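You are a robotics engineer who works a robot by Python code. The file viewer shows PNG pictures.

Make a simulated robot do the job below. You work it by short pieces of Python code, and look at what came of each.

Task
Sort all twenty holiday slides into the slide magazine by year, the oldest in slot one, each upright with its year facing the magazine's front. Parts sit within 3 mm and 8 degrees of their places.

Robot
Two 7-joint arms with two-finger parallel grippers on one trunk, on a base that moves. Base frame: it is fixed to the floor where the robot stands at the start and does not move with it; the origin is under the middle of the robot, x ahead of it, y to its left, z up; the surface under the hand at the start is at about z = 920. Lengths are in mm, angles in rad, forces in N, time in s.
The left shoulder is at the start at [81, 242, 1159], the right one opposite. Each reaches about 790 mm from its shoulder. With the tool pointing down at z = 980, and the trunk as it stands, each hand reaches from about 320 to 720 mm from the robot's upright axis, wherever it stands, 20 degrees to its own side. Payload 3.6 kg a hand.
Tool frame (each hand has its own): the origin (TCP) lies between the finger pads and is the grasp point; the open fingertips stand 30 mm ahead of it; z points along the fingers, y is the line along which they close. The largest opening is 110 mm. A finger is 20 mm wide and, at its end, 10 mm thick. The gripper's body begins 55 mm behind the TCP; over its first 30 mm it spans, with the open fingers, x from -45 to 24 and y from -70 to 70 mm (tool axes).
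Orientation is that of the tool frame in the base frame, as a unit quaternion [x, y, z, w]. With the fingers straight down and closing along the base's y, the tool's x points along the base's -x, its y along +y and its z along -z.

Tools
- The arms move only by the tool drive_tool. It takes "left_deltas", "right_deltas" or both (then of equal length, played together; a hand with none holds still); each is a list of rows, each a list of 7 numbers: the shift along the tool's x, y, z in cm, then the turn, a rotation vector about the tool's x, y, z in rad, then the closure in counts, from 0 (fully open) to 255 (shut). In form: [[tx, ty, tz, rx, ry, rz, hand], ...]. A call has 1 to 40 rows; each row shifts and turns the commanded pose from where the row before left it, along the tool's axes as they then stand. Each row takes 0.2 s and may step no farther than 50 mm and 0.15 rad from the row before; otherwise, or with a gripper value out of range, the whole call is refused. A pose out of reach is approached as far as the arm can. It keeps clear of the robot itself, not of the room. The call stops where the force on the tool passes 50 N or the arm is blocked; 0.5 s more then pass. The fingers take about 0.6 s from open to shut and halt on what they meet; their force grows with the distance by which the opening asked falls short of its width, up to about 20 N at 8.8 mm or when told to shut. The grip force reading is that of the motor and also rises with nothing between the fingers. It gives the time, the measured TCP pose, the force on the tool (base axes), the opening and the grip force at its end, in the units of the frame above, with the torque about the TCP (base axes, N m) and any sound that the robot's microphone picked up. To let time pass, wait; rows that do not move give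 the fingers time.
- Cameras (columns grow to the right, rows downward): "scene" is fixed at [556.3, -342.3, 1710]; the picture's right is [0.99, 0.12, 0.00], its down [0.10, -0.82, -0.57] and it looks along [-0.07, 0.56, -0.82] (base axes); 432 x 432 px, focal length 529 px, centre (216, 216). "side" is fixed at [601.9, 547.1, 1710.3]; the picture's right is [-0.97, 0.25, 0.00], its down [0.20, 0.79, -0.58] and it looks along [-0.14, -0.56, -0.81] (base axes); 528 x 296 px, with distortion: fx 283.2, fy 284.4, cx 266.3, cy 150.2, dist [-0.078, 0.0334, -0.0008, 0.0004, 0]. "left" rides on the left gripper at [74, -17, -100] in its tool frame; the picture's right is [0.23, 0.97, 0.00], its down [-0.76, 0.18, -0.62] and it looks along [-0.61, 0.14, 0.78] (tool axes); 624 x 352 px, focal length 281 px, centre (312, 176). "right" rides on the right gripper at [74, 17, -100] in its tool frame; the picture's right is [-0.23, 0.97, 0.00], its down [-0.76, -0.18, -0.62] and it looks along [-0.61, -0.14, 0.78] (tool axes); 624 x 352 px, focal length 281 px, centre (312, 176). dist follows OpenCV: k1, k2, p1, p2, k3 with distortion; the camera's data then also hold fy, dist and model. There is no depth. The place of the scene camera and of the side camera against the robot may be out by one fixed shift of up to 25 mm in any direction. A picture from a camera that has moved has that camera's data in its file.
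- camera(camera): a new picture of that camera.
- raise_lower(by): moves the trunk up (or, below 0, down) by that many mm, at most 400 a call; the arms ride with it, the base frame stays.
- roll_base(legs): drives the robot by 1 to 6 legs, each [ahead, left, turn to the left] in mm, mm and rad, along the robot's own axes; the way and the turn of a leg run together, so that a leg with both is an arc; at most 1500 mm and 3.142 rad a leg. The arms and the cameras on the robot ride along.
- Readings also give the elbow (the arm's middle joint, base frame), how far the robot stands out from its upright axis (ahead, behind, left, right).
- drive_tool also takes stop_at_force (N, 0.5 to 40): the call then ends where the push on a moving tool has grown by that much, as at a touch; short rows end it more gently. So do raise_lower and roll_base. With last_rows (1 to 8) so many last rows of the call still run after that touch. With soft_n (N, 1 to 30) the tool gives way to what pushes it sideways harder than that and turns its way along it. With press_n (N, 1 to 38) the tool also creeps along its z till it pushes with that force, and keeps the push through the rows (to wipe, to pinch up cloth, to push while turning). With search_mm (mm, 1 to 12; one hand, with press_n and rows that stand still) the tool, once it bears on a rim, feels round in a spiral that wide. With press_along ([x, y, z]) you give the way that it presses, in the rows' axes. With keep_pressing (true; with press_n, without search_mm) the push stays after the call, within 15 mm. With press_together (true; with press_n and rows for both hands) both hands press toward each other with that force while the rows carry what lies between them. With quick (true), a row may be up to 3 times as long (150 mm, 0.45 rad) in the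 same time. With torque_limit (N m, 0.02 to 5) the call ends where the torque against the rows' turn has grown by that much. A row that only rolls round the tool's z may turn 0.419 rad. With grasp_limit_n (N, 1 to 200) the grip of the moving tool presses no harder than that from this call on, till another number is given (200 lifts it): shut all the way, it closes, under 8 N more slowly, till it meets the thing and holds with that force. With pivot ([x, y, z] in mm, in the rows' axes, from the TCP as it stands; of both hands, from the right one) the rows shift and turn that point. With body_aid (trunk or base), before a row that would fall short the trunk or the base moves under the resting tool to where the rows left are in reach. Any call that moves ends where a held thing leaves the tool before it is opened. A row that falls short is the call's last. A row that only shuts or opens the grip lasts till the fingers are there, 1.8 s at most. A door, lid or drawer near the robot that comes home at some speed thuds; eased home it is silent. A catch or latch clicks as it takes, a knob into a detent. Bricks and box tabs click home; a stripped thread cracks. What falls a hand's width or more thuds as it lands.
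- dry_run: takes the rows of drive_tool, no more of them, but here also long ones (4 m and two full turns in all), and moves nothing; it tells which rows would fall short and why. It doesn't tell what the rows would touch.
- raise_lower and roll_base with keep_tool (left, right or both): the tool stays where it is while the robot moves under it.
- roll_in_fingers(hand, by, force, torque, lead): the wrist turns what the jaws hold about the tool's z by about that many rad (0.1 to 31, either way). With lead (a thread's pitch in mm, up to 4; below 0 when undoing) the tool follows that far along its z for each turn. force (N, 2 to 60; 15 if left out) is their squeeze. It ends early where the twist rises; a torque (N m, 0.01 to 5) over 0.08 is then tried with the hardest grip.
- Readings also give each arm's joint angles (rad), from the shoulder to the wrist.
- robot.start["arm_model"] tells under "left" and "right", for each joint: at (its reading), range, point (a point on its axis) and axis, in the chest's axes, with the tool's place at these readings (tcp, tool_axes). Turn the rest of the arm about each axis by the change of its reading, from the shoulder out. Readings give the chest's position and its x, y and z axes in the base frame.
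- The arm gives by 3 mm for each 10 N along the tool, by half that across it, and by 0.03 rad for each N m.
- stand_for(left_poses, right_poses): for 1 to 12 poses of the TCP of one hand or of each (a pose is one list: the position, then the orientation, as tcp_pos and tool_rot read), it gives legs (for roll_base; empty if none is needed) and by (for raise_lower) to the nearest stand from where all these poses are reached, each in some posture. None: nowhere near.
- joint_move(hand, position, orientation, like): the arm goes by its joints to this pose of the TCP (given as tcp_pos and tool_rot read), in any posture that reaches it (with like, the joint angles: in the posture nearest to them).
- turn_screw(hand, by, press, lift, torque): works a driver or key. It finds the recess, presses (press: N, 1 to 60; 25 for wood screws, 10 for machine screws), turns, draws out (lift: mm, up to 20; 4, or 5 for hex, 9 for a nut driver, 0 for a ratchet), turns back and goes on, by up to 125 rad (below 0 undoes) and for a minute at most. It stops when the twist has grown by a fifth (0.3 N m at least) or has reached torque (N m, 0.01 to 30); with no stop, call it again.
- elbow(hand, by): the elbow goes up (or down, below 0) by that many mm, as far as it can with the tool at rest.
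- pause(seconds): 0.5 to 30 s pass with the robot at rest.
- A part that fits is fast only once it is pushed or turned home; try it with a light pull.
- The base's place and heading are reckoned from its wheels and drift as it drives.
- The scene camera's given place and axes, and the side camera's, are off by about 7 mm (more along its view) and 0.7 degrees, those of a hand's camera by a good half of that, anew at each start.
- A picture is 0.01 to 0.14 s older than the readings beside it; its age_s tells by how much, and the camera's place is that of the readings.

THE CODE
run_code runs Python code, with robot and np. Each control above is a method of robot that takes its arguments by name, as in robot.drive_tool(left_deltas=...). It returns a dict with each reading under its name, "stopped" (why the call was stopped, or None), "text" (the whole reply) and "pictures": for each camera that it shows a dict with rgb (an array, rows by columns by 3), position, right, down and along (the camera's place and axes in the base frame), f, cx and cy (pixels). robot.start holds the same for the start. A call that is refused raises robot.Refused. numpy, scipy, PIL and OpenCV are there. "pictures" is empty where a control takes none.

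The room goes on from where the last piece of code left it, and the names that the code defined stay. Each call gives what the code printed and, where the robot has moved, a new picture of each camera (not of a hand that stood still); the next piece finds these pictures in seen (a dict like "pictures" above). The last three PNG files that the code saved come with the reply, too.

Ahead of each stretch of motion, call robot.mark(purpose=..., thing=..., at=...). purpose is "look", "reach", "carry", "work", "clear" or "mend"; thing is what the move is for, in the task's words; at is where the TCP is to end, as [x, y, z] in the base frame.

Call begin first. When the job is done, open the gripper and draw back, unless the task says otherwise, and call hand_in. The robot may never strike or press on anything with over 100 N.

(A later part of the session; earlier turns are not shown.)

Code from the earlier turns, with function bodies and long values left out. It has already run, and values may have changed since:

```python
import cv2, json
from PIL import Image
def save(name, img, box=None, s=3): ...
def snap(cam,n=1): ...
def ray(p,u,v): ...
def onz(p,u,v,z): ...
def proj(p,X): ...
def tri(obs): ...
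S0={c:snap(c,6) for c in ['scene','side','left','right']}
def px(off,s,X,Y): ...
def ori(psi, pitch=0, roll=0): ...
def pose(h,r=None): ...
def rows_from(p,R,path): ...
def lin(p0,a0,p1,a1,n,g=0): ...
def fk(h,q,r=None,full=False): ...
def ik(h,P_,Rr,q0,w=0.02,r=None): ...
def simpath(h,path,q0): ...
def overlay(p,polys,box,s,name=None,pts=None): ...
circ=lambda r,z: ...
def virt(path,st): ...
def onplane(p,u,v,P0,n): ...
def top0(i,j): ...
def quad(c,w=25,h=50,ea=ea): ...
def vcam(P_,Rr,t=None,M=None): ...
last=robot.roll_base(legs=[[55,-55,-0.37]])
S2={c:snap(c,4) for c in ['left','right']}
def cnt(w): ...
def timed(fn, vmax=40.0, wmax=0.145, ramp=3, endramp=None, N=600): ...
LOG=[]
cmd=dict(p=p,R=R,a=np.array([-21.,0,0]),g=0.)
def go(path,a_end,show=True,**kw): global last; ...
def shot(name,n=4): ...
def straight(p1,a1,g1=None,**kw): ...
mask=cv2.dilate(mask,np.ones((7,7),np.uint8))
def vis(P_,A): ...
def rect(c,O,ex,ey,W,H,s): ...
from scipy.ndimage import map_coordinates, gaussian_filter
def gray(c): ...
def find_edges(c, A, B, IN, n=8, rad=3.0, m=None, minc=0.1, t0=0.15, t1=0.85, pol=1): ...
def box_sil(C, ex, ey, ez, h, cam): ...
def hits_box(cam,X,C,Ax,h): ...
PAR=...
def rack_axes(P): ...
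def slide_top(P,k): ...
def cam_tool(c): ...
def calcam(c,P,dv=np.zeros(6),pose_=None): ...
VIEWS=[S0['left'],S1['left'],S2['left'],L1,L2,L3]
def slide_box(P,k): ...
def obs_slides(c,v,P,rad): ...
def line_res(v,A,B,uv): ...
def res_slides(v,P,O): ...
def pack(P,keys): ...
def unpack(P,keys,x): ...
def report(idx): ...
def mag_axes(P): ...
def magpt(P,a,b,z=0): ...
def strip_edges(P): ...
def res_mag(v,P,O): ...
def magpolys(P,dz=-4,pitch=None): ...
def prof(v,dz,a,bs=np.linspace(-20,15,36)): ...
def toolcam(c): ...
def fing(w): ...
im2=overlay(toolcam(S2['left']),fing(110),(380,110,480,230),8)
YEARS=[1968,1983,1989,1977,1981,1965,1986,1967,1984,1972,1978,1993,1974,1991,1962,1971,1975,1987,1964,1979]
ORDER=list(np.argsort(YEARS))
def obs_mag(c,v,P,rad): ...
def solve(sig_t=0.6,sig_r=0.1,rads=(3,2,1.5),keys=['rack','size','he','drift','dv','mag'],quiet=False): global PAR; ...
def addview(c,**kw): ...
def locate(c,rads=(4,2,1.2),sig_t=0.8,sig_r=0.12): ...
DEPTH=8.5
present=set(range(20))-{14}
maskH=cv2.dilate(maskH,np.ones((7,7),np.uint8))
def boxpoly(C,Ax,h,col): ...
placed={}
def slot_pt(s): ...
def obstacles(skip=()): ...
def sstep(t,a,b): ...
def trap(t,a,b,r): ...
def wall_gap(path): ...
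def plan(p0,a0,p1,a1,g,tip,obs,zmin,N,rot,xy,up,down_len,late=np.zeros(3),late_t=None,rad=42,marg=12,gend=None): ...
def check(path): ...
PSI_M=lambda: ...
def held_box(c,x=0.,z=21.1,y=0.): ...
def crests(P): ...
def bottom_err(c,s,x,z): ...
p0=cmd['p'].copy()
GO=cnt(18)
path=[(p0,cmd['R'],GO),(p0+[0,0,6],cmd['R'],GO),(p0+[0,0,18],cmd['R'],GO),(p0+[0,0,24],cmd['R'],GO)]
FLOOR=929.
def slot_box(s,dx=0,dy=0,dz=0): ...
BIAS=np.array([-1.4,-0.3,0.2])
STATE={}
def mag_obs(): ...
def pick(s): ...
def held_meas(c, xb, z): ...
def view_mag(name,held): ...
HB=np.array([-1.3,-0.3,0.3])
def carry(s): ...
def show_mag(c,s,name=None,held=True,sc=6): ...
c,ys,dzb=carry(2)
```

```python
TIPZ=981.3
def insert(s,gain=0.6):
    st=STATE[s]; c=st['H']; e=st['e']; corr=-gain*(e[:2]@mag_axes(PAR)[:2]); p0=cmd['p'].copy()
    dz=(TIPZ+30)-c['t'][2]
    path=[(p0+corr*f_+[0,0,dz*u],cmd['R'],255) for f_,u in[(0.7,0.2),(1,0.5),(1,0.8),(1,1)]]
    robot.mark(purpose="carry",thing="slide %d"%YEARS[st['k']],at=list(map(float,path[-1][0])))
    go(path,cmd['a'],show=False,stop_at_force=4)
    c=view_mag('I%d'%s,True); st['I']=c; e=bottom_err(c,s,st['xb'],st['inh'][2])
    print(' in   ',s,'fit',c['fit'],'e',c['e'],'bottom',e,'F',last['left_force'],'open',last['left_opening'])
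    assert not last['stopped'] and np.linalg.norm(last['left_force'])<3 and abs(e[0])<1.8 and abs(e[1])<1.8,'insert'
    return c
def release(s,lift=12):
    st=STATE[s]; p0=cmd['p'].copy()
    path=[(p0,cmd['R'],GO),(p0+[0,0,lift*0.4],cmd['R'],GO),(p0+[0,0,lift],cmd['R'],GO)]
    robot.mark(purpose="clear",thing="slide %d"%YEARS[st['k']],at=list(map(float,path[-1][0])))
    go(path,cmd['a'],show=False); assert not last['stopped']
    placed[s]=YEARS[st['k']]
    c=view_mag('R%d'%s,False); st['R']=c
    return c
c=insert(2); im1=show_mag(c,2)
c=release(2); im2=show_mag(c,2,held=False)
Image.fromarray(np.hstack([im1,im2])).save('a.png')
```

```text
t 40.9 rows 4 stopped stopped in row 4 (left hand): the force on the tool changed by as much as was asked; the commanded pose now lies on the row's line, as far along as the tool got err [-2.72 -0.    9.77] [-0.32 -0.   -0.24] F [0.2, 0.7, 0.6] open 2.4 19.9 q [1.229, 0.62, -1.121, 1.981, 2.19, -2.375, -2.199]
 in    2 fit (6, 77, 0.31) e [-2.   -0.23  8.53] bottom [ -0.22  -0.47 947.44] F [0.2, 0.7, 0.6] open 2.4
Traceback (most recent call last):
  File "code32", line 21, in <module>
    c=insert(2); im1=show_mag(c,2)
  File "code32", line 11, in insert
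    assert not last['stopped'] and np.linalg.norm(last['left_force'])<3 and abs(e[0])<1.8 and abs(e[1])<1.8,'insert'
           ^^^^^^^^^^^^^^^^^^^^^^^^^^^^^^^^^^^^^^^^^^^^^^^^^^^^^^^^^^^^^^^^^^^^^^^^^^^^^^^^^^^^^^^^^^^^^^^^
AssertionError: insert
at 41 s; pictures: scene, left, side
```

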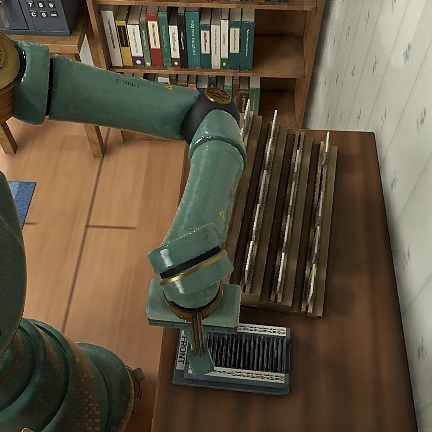

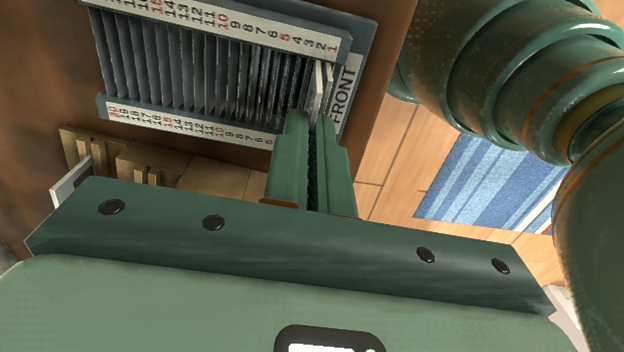

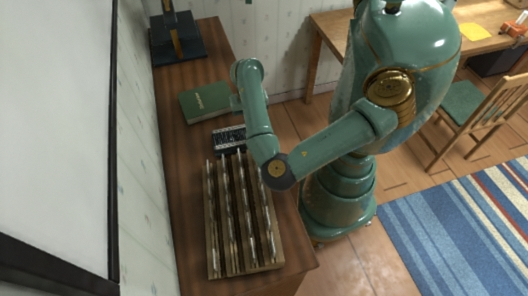

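```python
print(last['text'])
c=STATE[2]['I']; print(held_meas(c,STATE[2]['xb'],STATE[2]['inh'][2]), c['d'], c['er'], c['t'], c['tcp'])
show_mag(c,2,'a.png',sc=8)
overlay(c['v'],[([e[0],e[1]],(255,0,0)) for e in strip_edges(PAR)],(50,0,400,200),4.5,'b.png')
sc_now=snap('scene',6)
Image.fromarray(np.hstack([overlay(S0['scene'],[],(165,305,305,405),6),overlay(sc_now,[],(165,305,305,405),6)])).save('c.png')
```

```text
t: 40.9
left_tcp_pos: [492.1, -78.5, 1020.5]
left_tool_rot: [0.713, -0.702, 0.002, 0.002]
left_force: [0.2, 0.7, 0.6]
left_ft_torque: [0.0, 0.04, 0.0]
left_opening: 2.4
left_grip_force: 19.9
left_joint angles: [1.229, 0.62, -1.121, 1.981, 2.19, -2.375, -2.199]
left_elbow: [473.7, 200.4, 1132.3]
right_tcp_pos: [415.4, -358.5, 1315.6]
right_tool_rot: [0.183, 0.983, 0.0, -0.001]
right_force: [0.2, -0.4, -0.1]
right_ft_torque: [0.03, -0.02, -0.01]
right_opening: 110.2
right_grip_force: 0.0
right_joint angles: [2.456, 0.456, -1.855, 1.44, -1.662, 2.183, -2.964]
right_elbow: [167.9, -491.8, 1434.2]
left joints allow a turn about the tool's z of: [1.047, -5.934]
trunk travel left (down, up): [-353.0, 410.0]
robot x, y, heading: [41.4, -64.3, -0.372]
stands out: [509.0, 325.0, 473.0, 428.0]
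chest position: [80.7, -77.9, 1238.9]
chest axes: [[0.9281, -0.3573, -0.1046], [0.3593, 0.9332, -0.0001], [0.0977, -0.0375, 0.9945]]
stopped in row 4 (left hand): the force on the tool changed by as much as was asked; the commanded pose now lies on the row's line, as far along as the tool got
(array([ 1.75, -1.5 ]), np.float64(0.20000000000015916)) [ 0.35  1.16 -0.18  0.02 -0.02  0.03] [-0.27 -0.03 -0.2 ] [ 492.82  -78.72 1019.25] [ 492.1  -78.5 1020.5]
at 41 s; pictures: a.png, b.png, c.png
```

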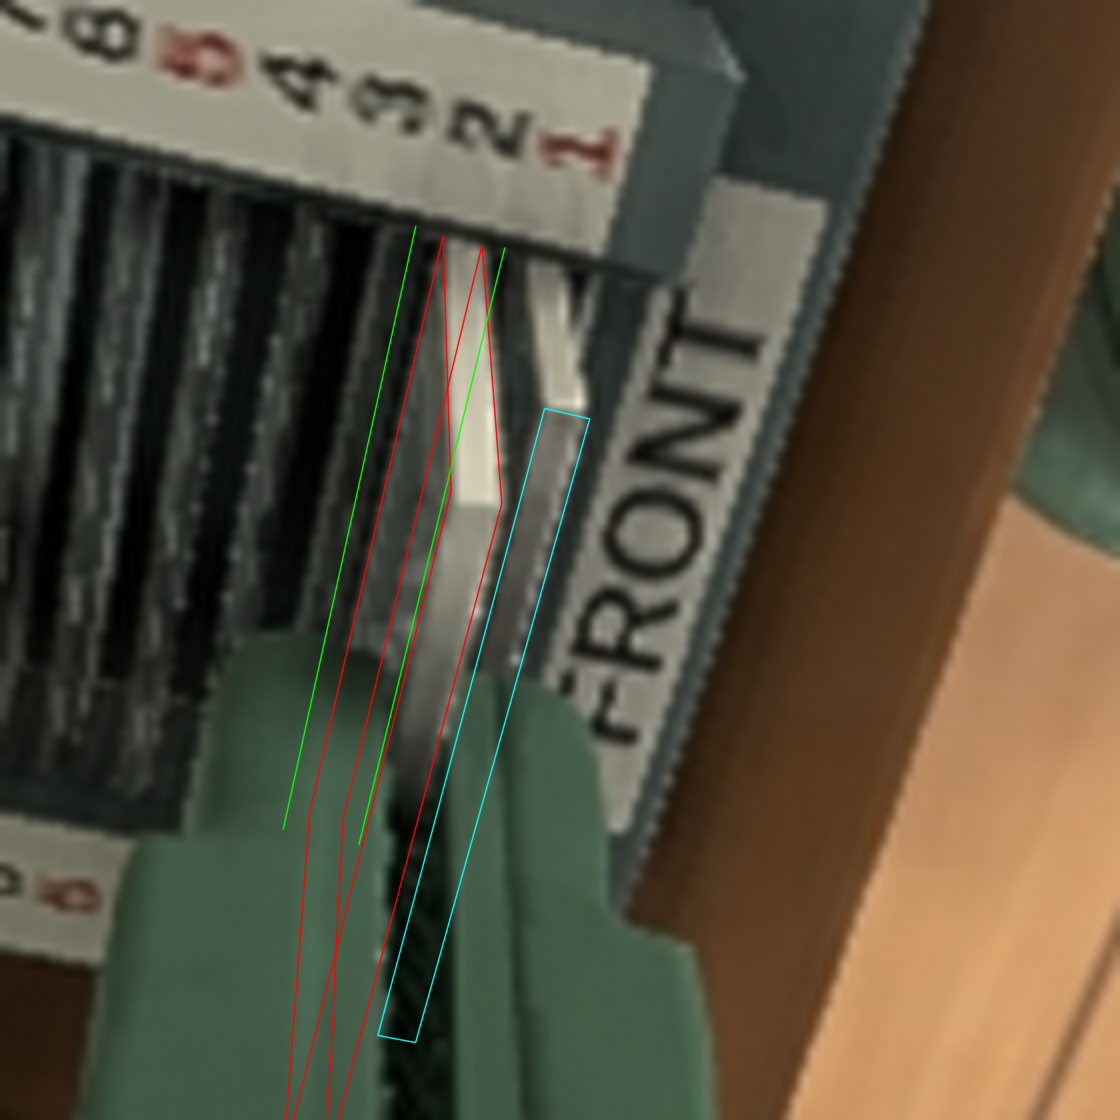

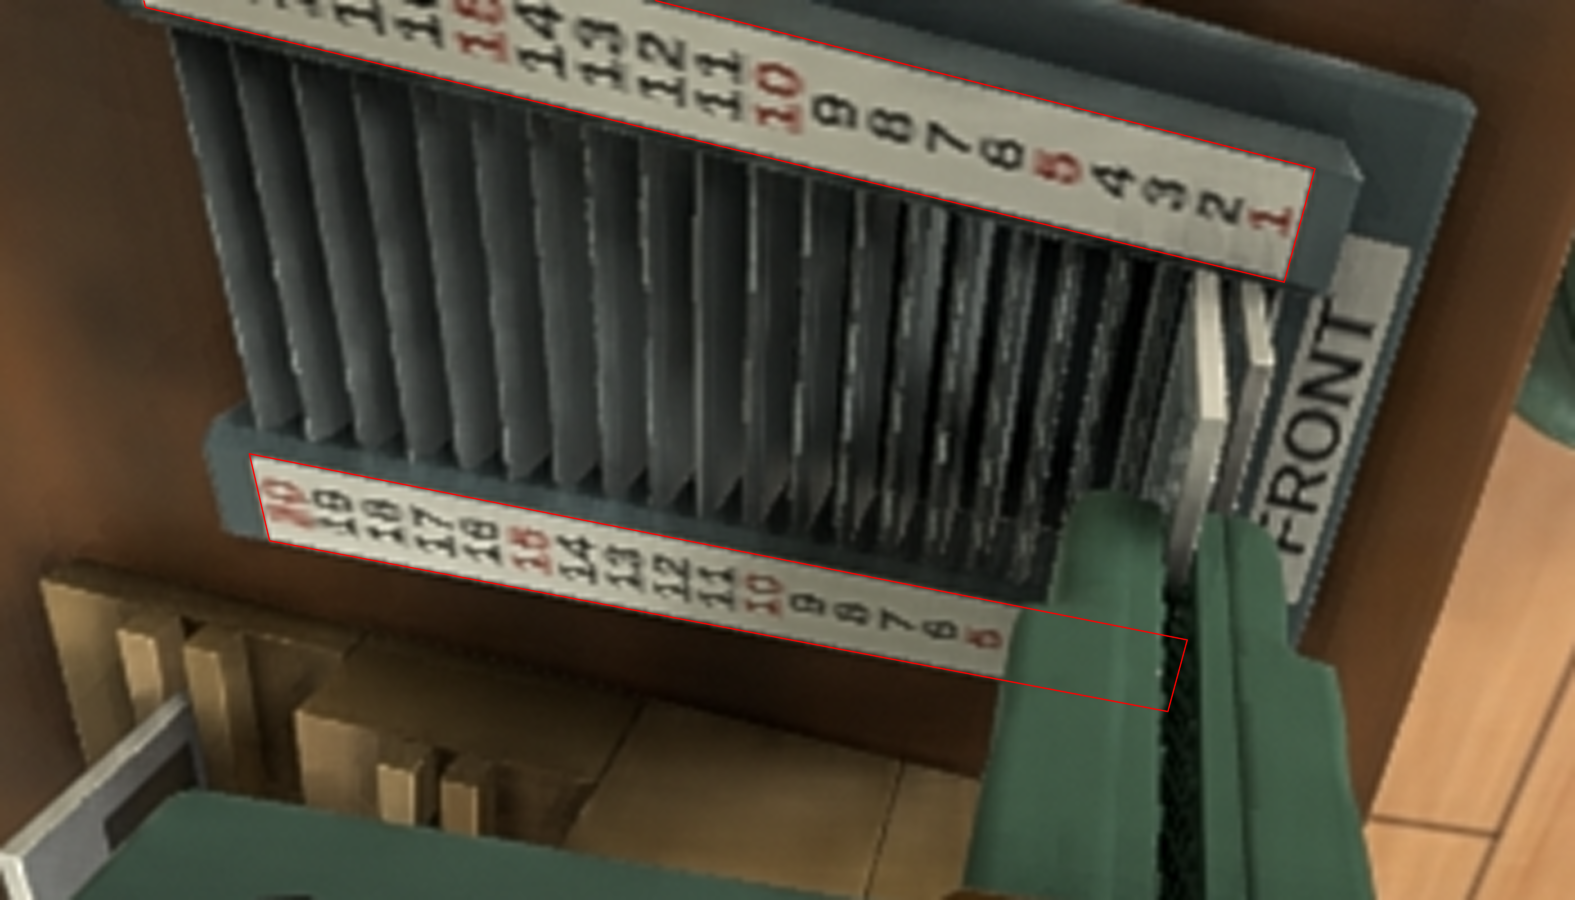

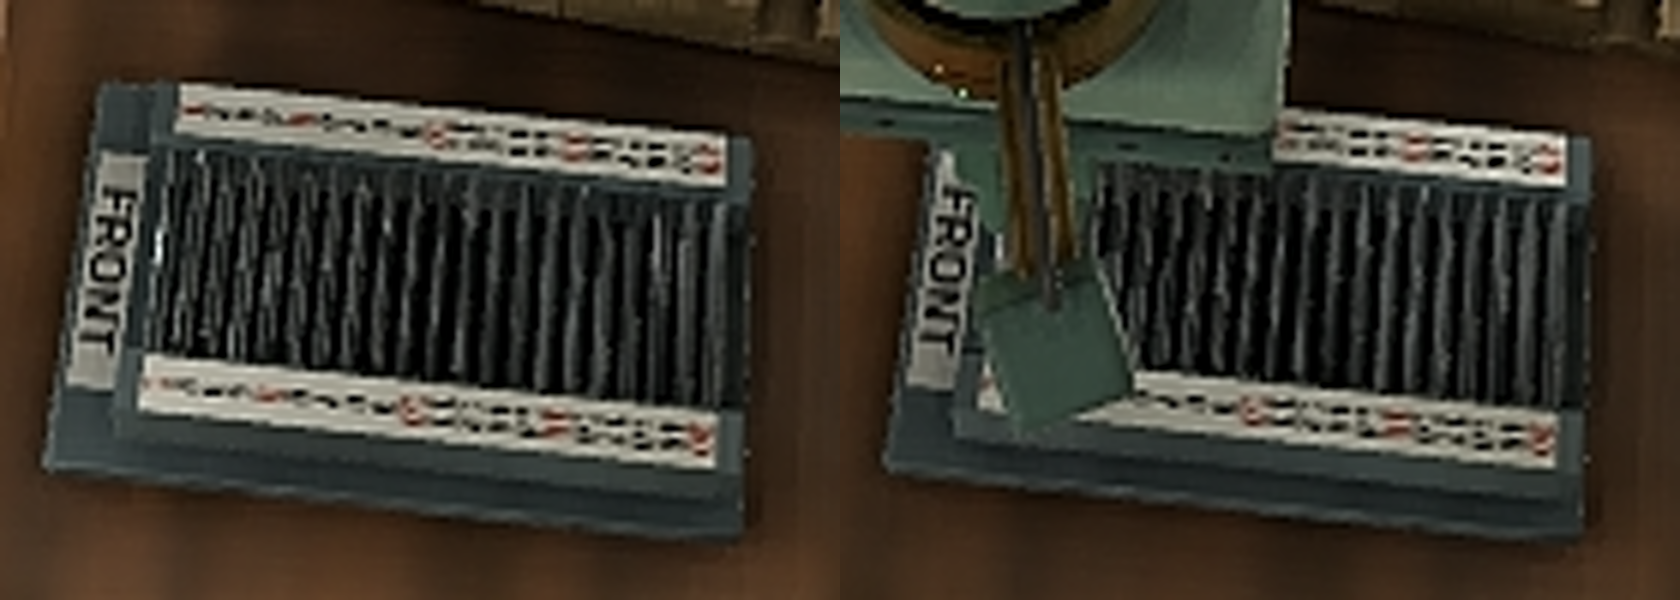

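```python
CV=[calcam(c_,PAR,d) for c_,d in zip(VIEWS,PAR['dv'])]
Ax=mag_axes(PAR); tomag=lambda X:Ax@(X-magpt(PAR,0,0))+[0,0,PAR['mag'][2]]
print(tomag(onplane(CV[3],*px((420,0),7,932,38),magpt(PAR,0,41.5),Ax[1])),tomag(onplane(CV[3],*px((420,0),7,1005,198),magpt(PAR,0,41.5),Ax[1])))
aend=74.
def rectimg(v,O,ex,ey,W,H,s,gam=0.6,grid=None):
    im=rect(v,O,ex,ey,W,H,s); im=(255*(im/255.)**gam).astype(np.uint8); return im
ims=[]
for v in (CV[3],CV[5]):
    im=rectimg(v,magpt(PAR,aend,45,5),-Ax[1],-Ax[2],30,32,25)
    for b in (25,27.6,41.5): cv2.line(im,(int((45-b)*25),0),(int((45-b)*25),799),(255,0,0),1)
    for z in (0,-3.7,-23.3): cv2.line(im,(0,int((5-z)*25)),(749,int((5-z)*25)),(0,255,0),1)
    ims.append(im)
Image.fromarray(np.hstack(ims)).save('a.png')
for nm in ['H1','I1','R1','H2','I2']:
    cc=[x for x in LOG if x['name']==nm][0]; locate(cc); M=obs_mag(cc,cc['v'],PAR,1.2); r=res_mag(cc['v'],PAR,M)
    print(nm,[(int(e),round(float(np.median(r[M[:,0]==e])),2)) for e in np.unique(M[:,0])],res_slides(cc['v'],PAR,obs_slides(cc,cc['v'],PAR,1.5)))
im=rectimg(STATE[2]['I']['v'],magpt(PAR,-80,-45,-3.7),Ax[0],Ax[1],160,90,10,0.5)
for b in(-25,25): cv2.line(im,(0,int((45+b)*10)),(1599,int((45+b)*10)),(255,0,0),1)
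for k in range(21): cv2.line(im,(int((80+(k-10)*6.8)*10),420),(int((80+(k-10)*6.8)*10),480),(0,255,0),1)
Image.fromarray(im).save('b.png')
```

```text
[ 74.36  41.5  930.3 ] [ 73.69  41.5  952.09]
H1 [(0, 0.27), (1, -0.09), (3, -0.13), (4, -0.25), (5, 0.77), (6, 0.46)] [0.34 0.3  0.19 0.08 0.01 0.07 0.05]
I1 [(0, 0.4), (1, -0.11), (3, -0.11), (4, -0.08)] [ 0.37  0.43  0.38 -0.03 -0.13 -0.    0.03]
R1 [(0, 0.39), (1, -0.07), (2, 0.79), (3, -0.06), (4, -0.16), (5, 0.86), (6, 0.3)] [ 0.37  0.38  0.32  0.15 -0.05 -0.05 -0.02]
H2 [(0, 0.33), (1, -0.11), (3, -0.06), (4, -0.18), (5, 0.79), (6, 0.06)] [0.47 0.47 0.05 0.01 0.11 0.27]
I2 [(0, 0.36), (1, -0.08), (3, -0.16), (4, -0.36), (5, 0.71), (6, -0.01)] [0.54 0.52 0.13 0.08 0.13 0.21]
at 41 s; pictures: a.png, b.png
```

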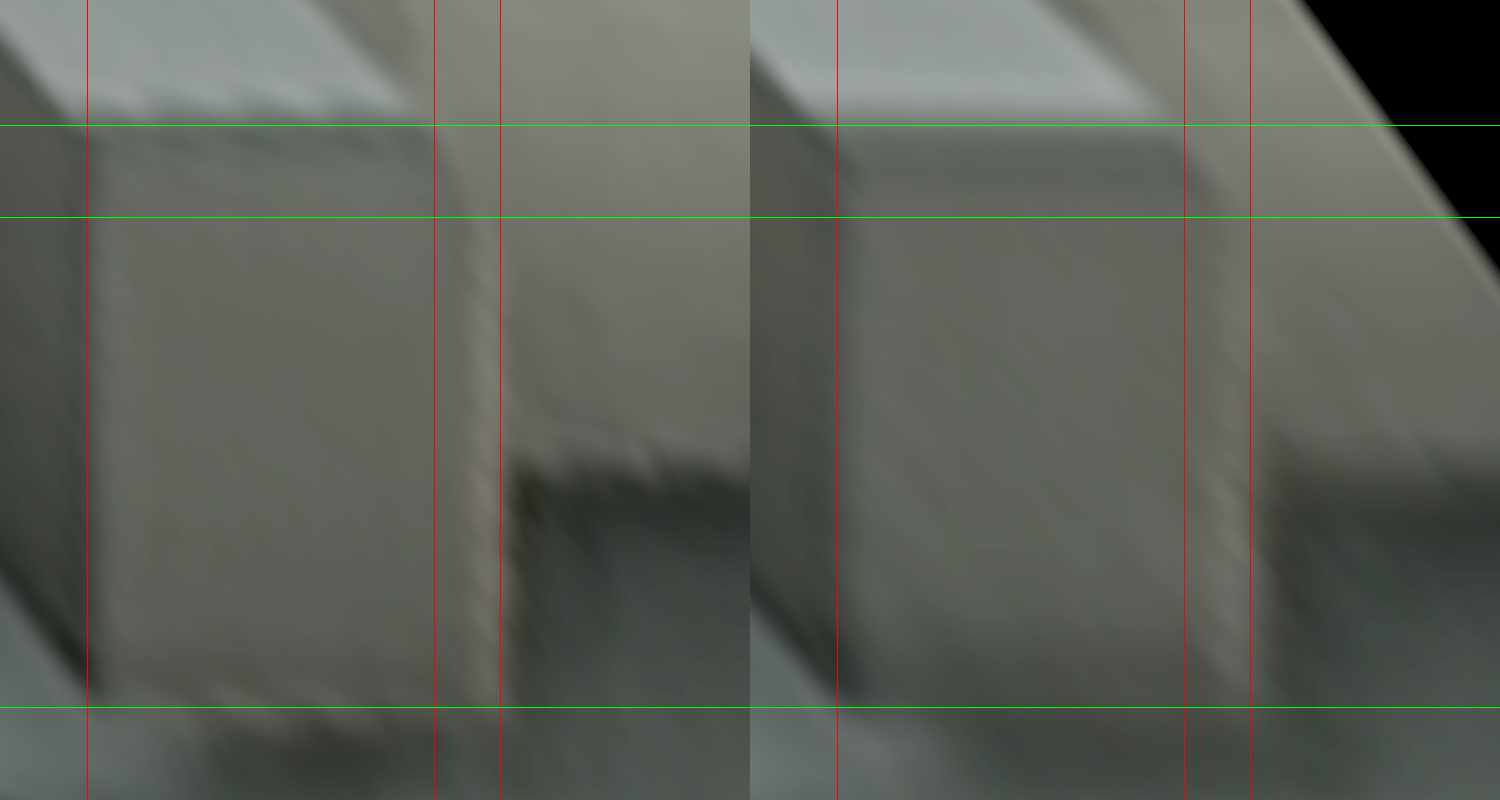

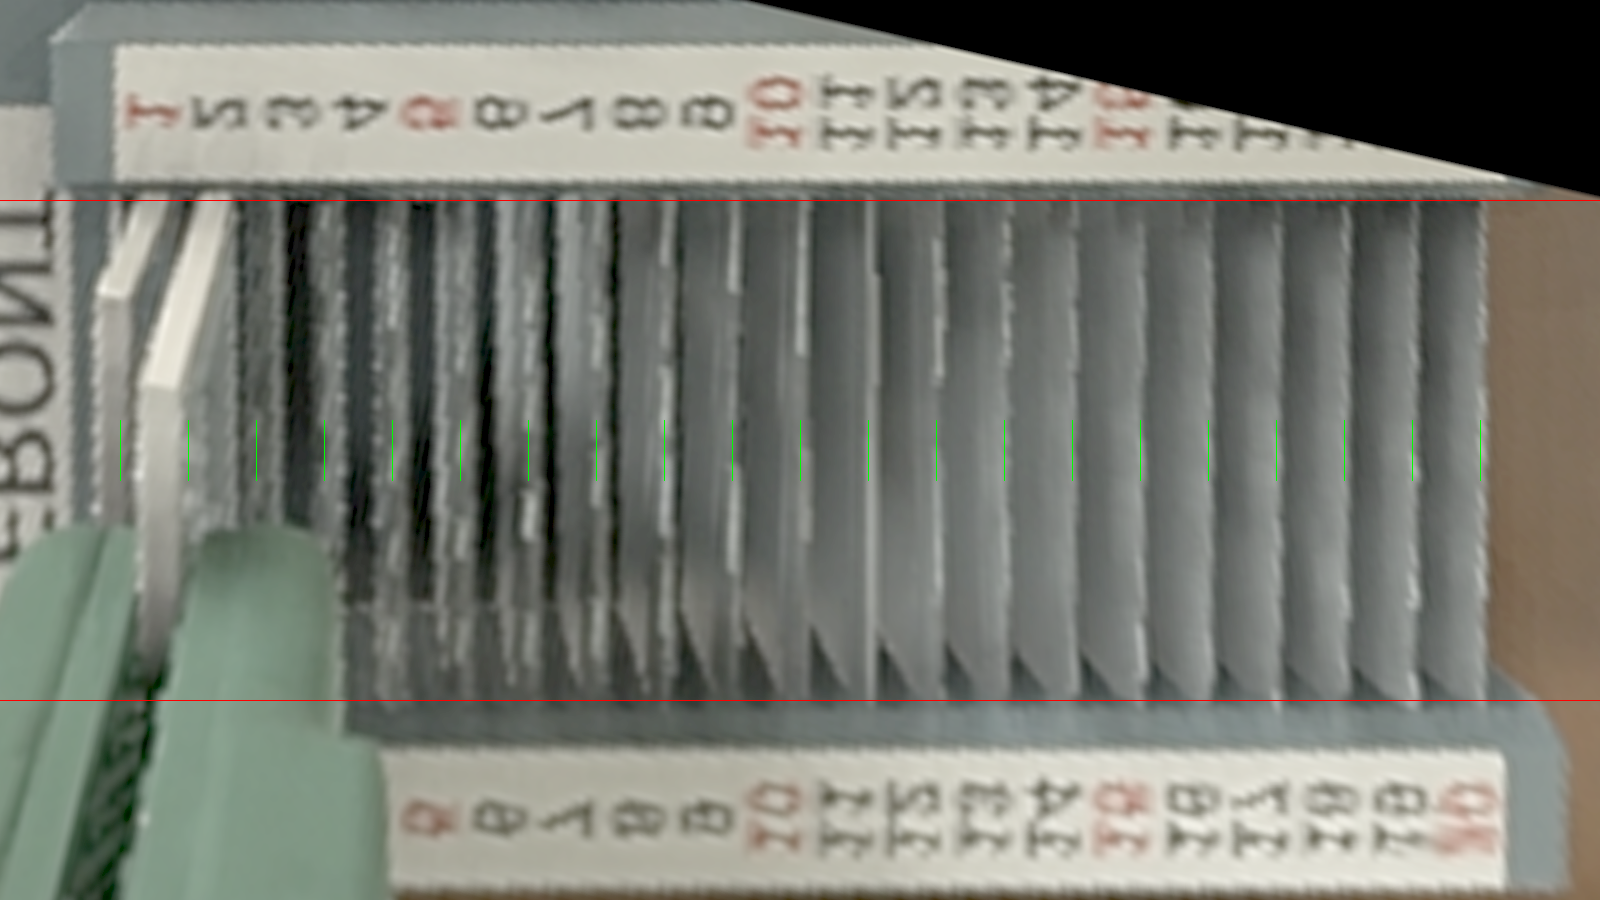

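```python
s=2; st=STATE[s]; c=st['I']; cmd['p']=np.r_[cmd['p'][:2],c['t'][2]-0.3]
e=bottom_err(c,s,st['xb'],st['inh'][2]); corr=-(e[:2]@mag_axes(PAR)[:2]); p0=cmd['p'].copy(); dz=(TIPZ+30)-c['t'][2]
path=[(p0+corr*f_+[0,0,dz*u],cmd['R'],255) for f_,u in[(1,0.05),(1,0.3),(1,0.55),(1,0.8),(1,1)]]
robot.mark(purpose="carry",thing="slide 1964",at=list(map(float,path[-1][0])))
go(path,cmd['a'],stop_at_force=6,grasp_limit_n=4)
c=view_mag('I2b',True); st['I']=c; e=bottom_err(c,s,st['xb'],st['inh'][2])
print(c['fit'],c['e'],c['er'],'bottom',e,held_meas(c,st['xb'],st['inh'][2]))
show_mag(c,2,'a.png',sc=8);
```

```text
t 42.3 rows 5 stopped None err [-2.13 -1.38  1.2 ] [-0.16 -0.   -0.24] F [0.8, 1.9, 1.7] open 2.9 4.6 q [1.206, 0.616, -1.117, 1.977, 2.166, -2.37, -2.211]
(6, 77, 0.24) [-1.69 -1.09  1.38] [-0.14  0.02 -0.13] bottom [  0.24  -0.71 940.57] (array([ 1.91, -1.55]), np.float64(-7.499999999999957))
at 42 s; pictures: scene, left, side, a.png
```

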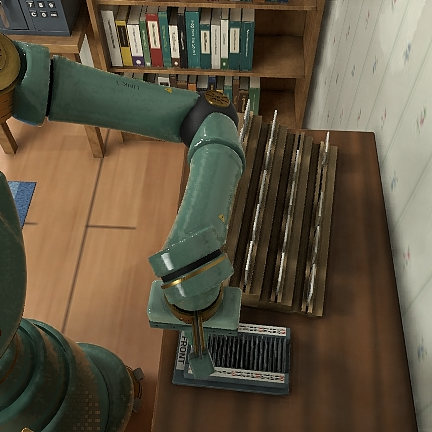

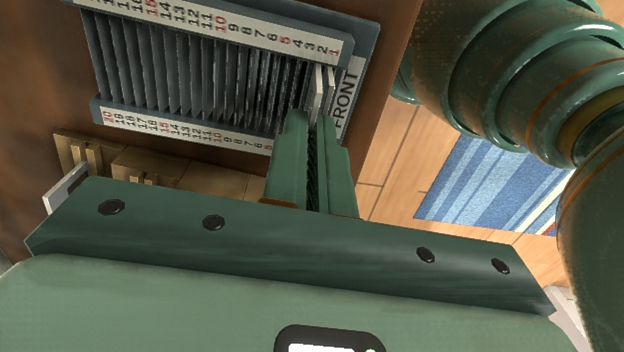

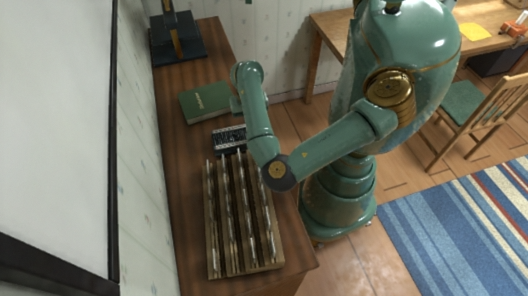

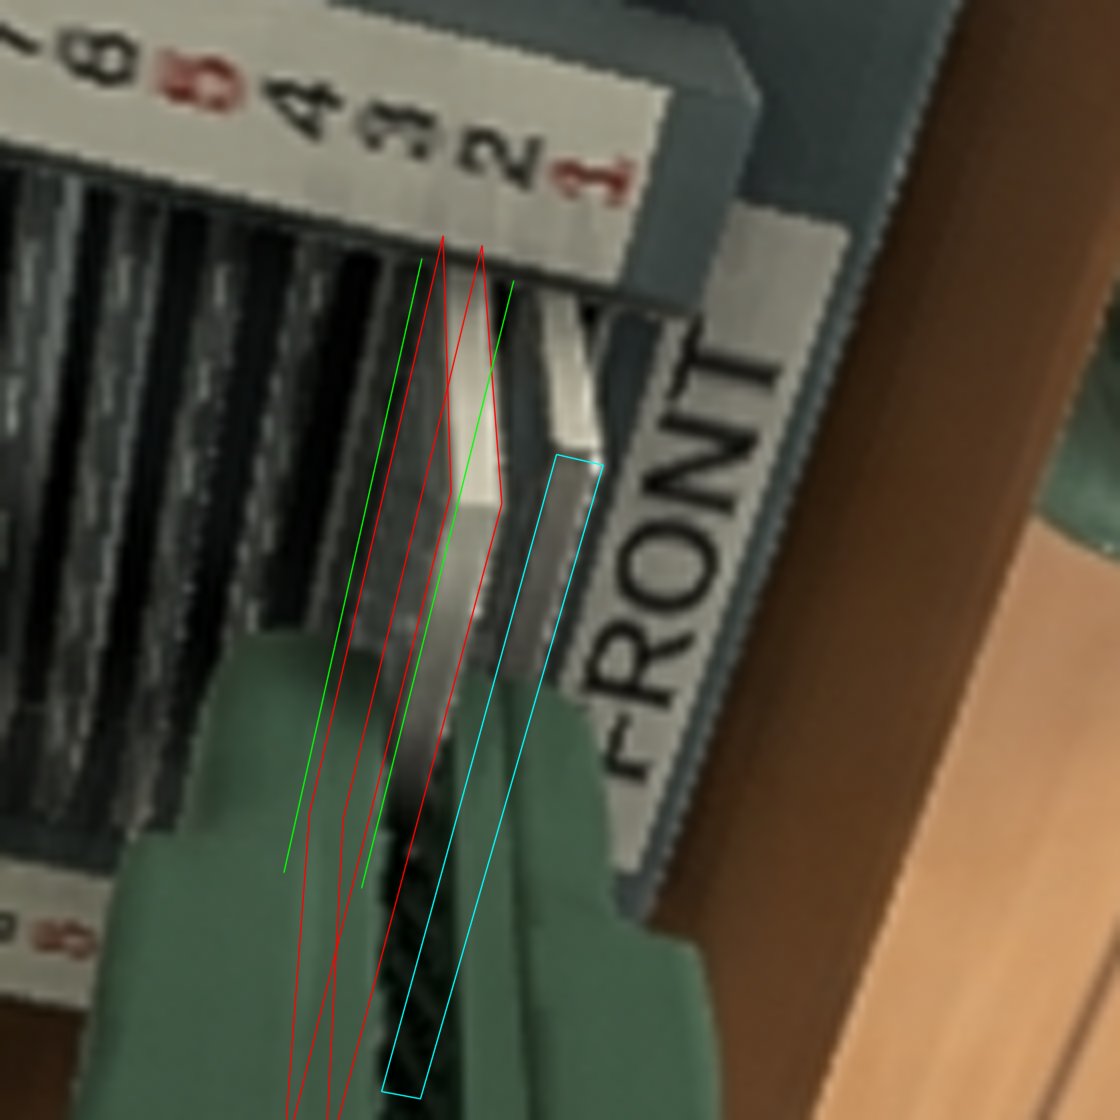

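```python
def release(s,lift=12):
    st=STATE[s]; p0=cmd['p'].copy()
    path=[(p0,cmd['R'],GO),(p0+[0,0,lift*0.4],cmd['R'],GO),(p0+[0,0,lift],cmd['R'],GO)]
    robot.mark(purpose="clear",thing="slide %d"%YEARS[st['k']],at=list(map(float,path[-1][0])))
    go(path,cmd['a'],show=False,grasp_limit_n=200); assert not last['stopped']
    placed[s]=YEARS[st['k']]
    c=view_mag('R%d'%s,False); st['R']=c
    print(' rel  ',s,'fit',c['fit'],'e',c['e'],c['er'],'F',last['left_force'],'open',last['left_opening'])
    return c
c=release(2); overlay(c['v'],[(p_,col) for q in placed for p_,col in boxpoly(*slot_box(q),(0,255,255))][:0]+[([slot_box(q)[0]+np.array([a,b,1])*slot_box(q)[2]@mag_axes(PAR) for a,b in[(-1,-1),(1,-1),(1,1),(-1,1),(-1,-1)]],(0,255,255)) for q in placed],(260,40,380,190),8,'a.png');
```

```text
rel   2 fit (6, 74, 0.24) e [-1.77 -0.18 -0.96] [-0.16 -0.05 -0.2 ] F [0.3, 0.1, 0.5] open 17.7
at 44 s; pictures: scene, left, side, a.png
```

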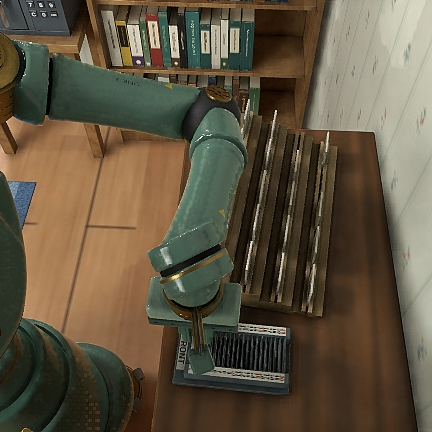

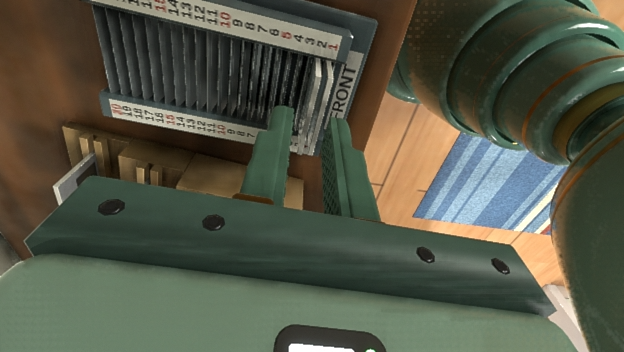

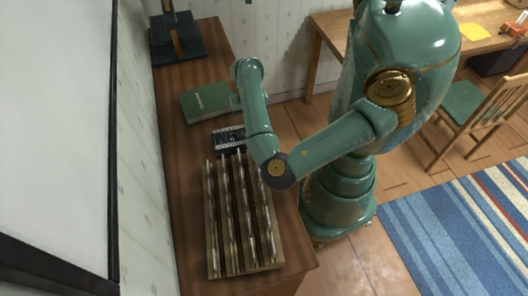

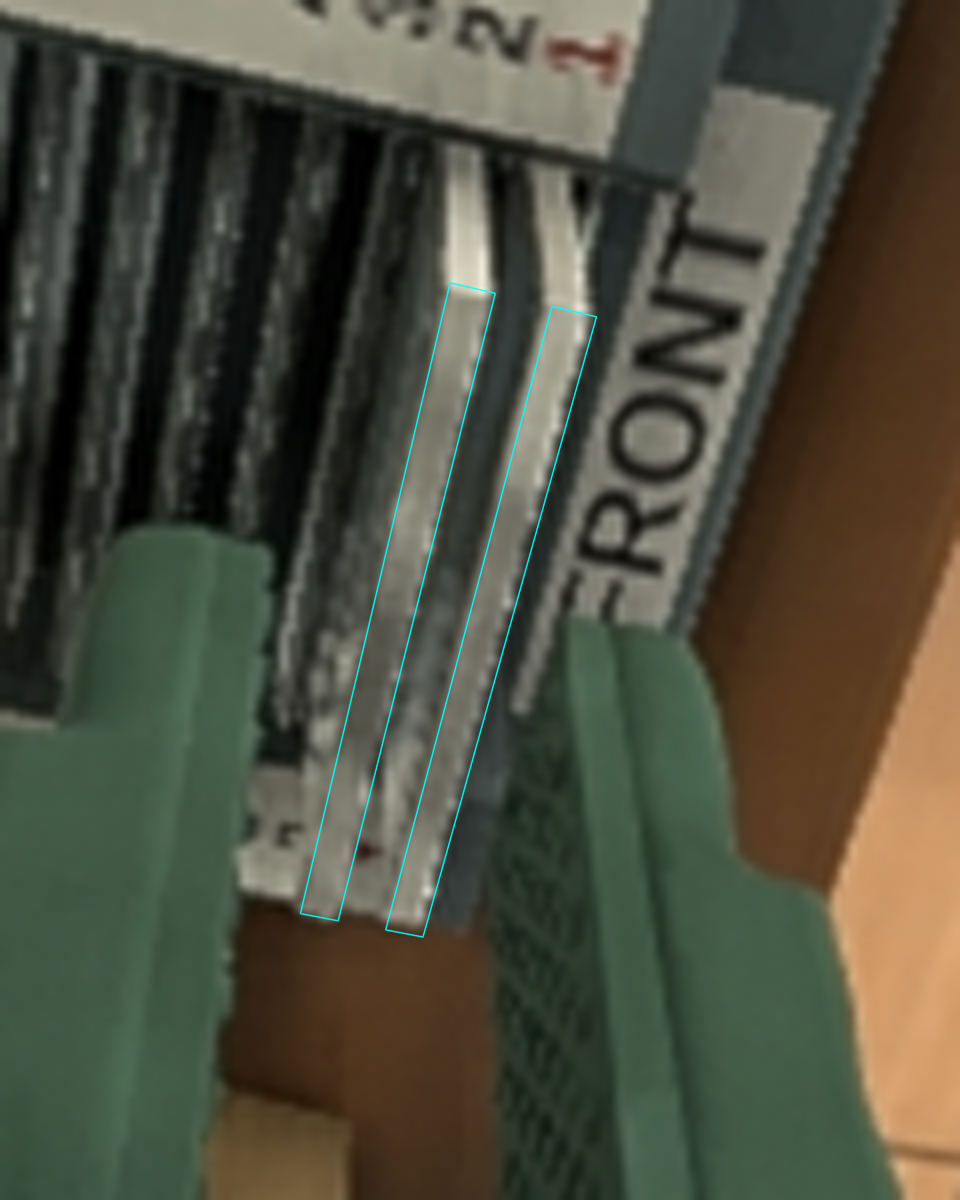

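```python
BIAS=np.array([-1.6,-0.4,0.4]); HB=np.array([-1.9,-0.3,0.5])
pick(3); c,ys,dzb=carry(3); show_mag(c,3,'a.png',sc=6);
```

```text
pick 3 1965 t 50.2 fit (58, 11, 0.11) e [-2.41 -1.01 -0.12] [-0.13 -0.32 -0.26] inhand [ 0.7   0.64 20.99] open 2.1 19.3 F [0.2, -0.6, 0.4] wall 143
 hover 3 fit (4, 74, 0.24) e [-1.89 -0.92 -0.13] [-0.11  0.19 -0.02] bottom [ -0.24  -0.74 955.37] edge y [ 1.96 -1.55] corner 0.8 open 2.1 F [-0.4, 0.4, -0.4] q7 -2.231 wall 139
at 56 s; pictures: scene, left, side, a.png
```

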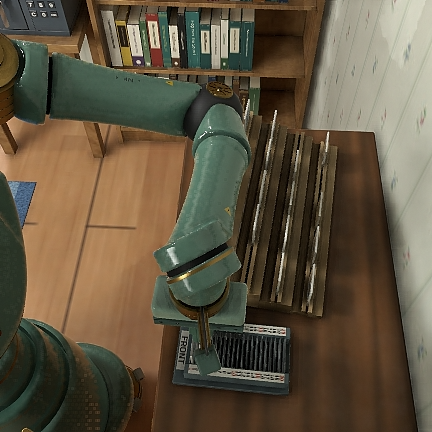

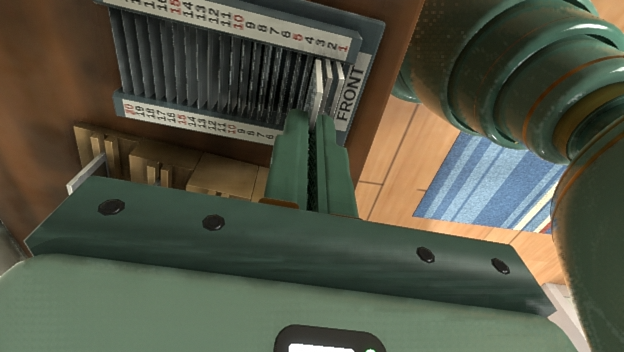

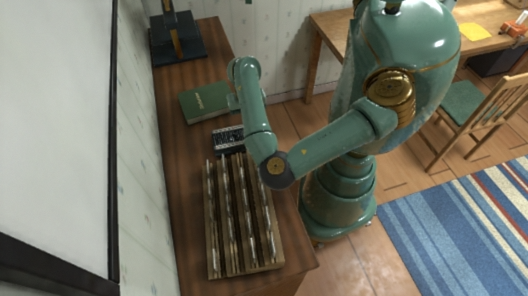

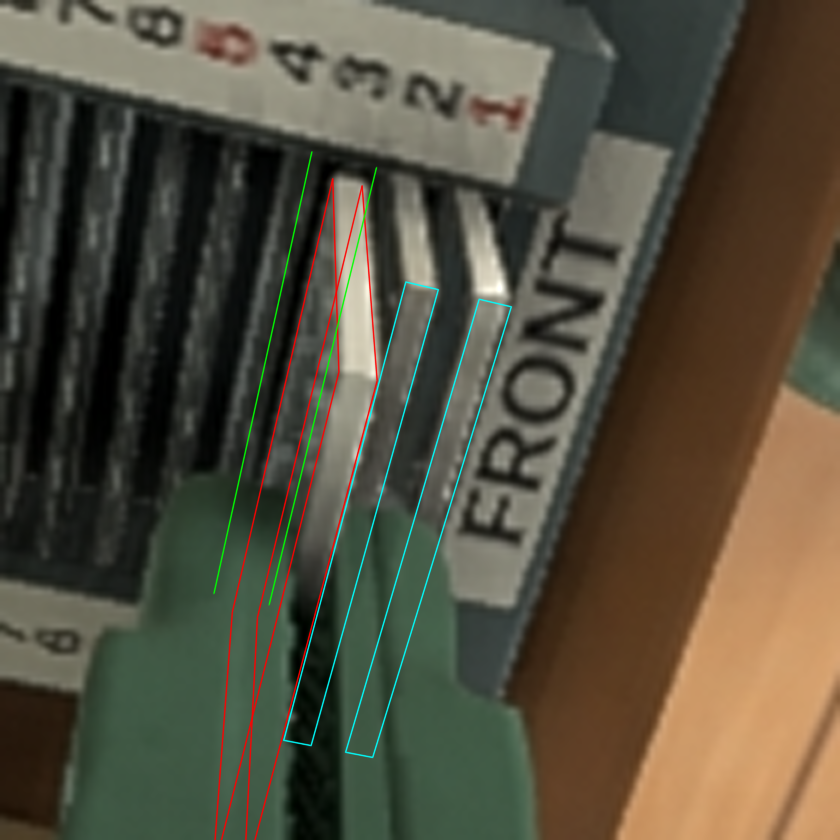

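```python
def insert(s,dzb=0.,aim=(0.,0.2),gain=1.0):
    st=STATE[s]; c=st['H']; e=st['e'].copy(); e[1]-=0.29*np.clip(dzb,-3,3)*0.7
    corr=gain*((np.array(aim)-e[:2])@mag_axes(PAR)[:2]); p0=cmd['p'].copy()
    dz=(TIPZ+30)-c['t'][2]-0.3
    path=[(p0+corr*f_+[0,0,dz*u],cmd['R'],255) for f_,u in[(1,0.15),(1,0.4),(1,0.62),(1,0.84),(1,1)]]
    robot.mark(purpose="carry",thing="slide %d"%YEARS[st['k']],at=list(map(float,path[-1][0])))
    go(path,cmd['a'],show=False,stop_at_force=8,grasp_limit_n=4)
    c=view_mag('I%d'%s,True); st['I']=c; e=bottom_err(c,s,st['xb'],st['inh'][2])
    print(' in   ',s,'corr',corr,'fit',c['fit'],'e',c['e'],'bottom',e,'F',last['left_force'],'open',last['left_opening'])
    assert not last['stopped'] and np.linalg.norm(last['left_force'])<5 and abs(e[0])<1.6 and abs(e[1])<1.6 and e[2]<942.5,'insert'
    return c
def tops_img(c,name=None,sc=5,box=(250,30,420,200)):
    return overlay(c['v'],[([slot_box(q)[0]+np.array([a,b,1])*slot_box(q)[2]@mag_axes(PAR) for a,b in[(-1,-1),(1,-1),(1,1),(-1,1),(-1,-1)]],(0,255,255)) for q in placed],box,sc,name)
c=insert(3,dzb); im1=tops_img(c); c=release(3); Image.fromarray(np.hstack([im1,tops_img(c)])).save('a.png')
```

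```text
in    3 corr [0.22 1.11 0.  ] fit (5, 75, 0.3) e [-2.2  -0.32  0.89] bottom [ -0.18   0.94 941.03] F [-0.6, -0.2, 1.7] open 2.7
 rel   3 fit (5, 74, 0.23) e [-2.51 -0.1  -0.52] [-0.27  0.19 -0.19] F [-0.5, 0.9, -0.3] open 17.9
at 59 s; pictures: scene, left, side, a.png
```

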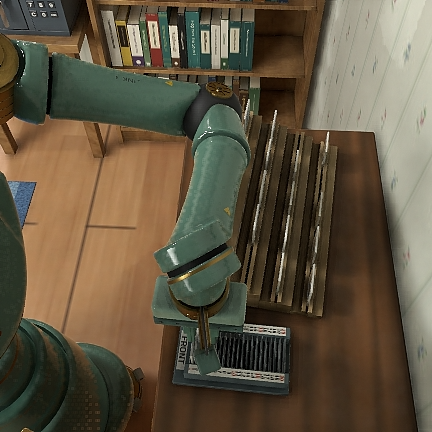

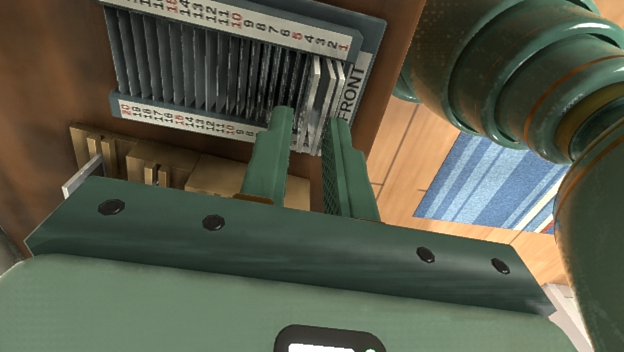

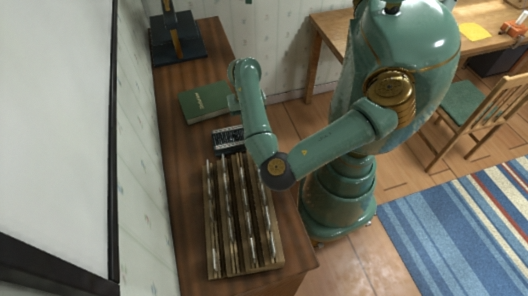

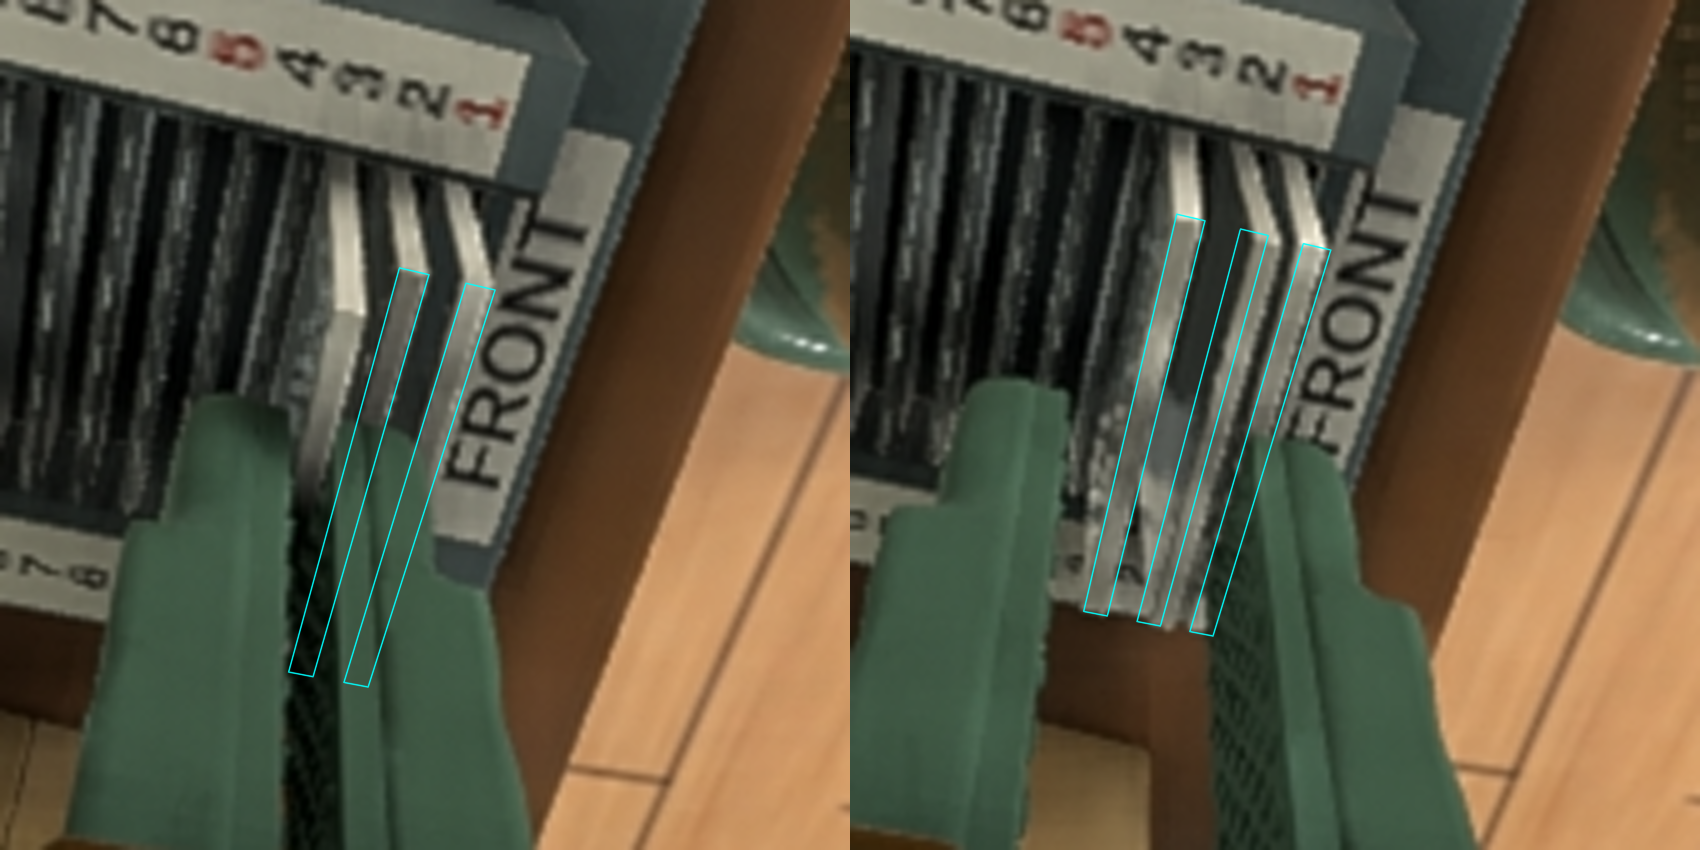

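```python
H=STATE[3]['H']; I=STATE[3]['I']; G=STATE[3]['G']
print('tip z in',I['t'][2]-30, STATE[2]['I']['t'][2]-30)
tc=toolcam(S2['left'])
for sg,pts_ in((-1,[(201.5,88.4),(202.5,105),(202.5,123.5)]),(1,[(410.9,134.2),(403.5,149),(396.8,163.1)])):
    print([onplane(tc,u,v,(0,sg*55.,0),np.array([0,1.,0])) for u,v in pts_])
im1=overlay(toolcam(H),fing(2.1),(270,85,350,155),10); im2=overlay(toolcam(STATE[3]['R']),fing(17.9),(265,85,355,155),10)
Image.fromarray(np.hstack([im1,im2])).save('a.png')
im1=overlay(I['v'],[],(295,70,365,140),12); im2=overlay(STATE[2]['I']['v'],[],(295,70,365,140),12)
Image.fromarray(np.hstack([im1,im2])).save('b.png')
```

```text
tip z in 982.0176582219063 982.3799596861874
[array([ 11.56, -55.  ,  29.66]), array([  2.21, -55.  ,  31.02]), array([ -8.34, -55.  ,  30.78])]
[array([10.85, 55.  , 30.66]), array([ 1.24, 55.  , 30.44]), array([-8.31, 55.  , 29.84])]
at 59 s; pictures: a.png, b.png
```

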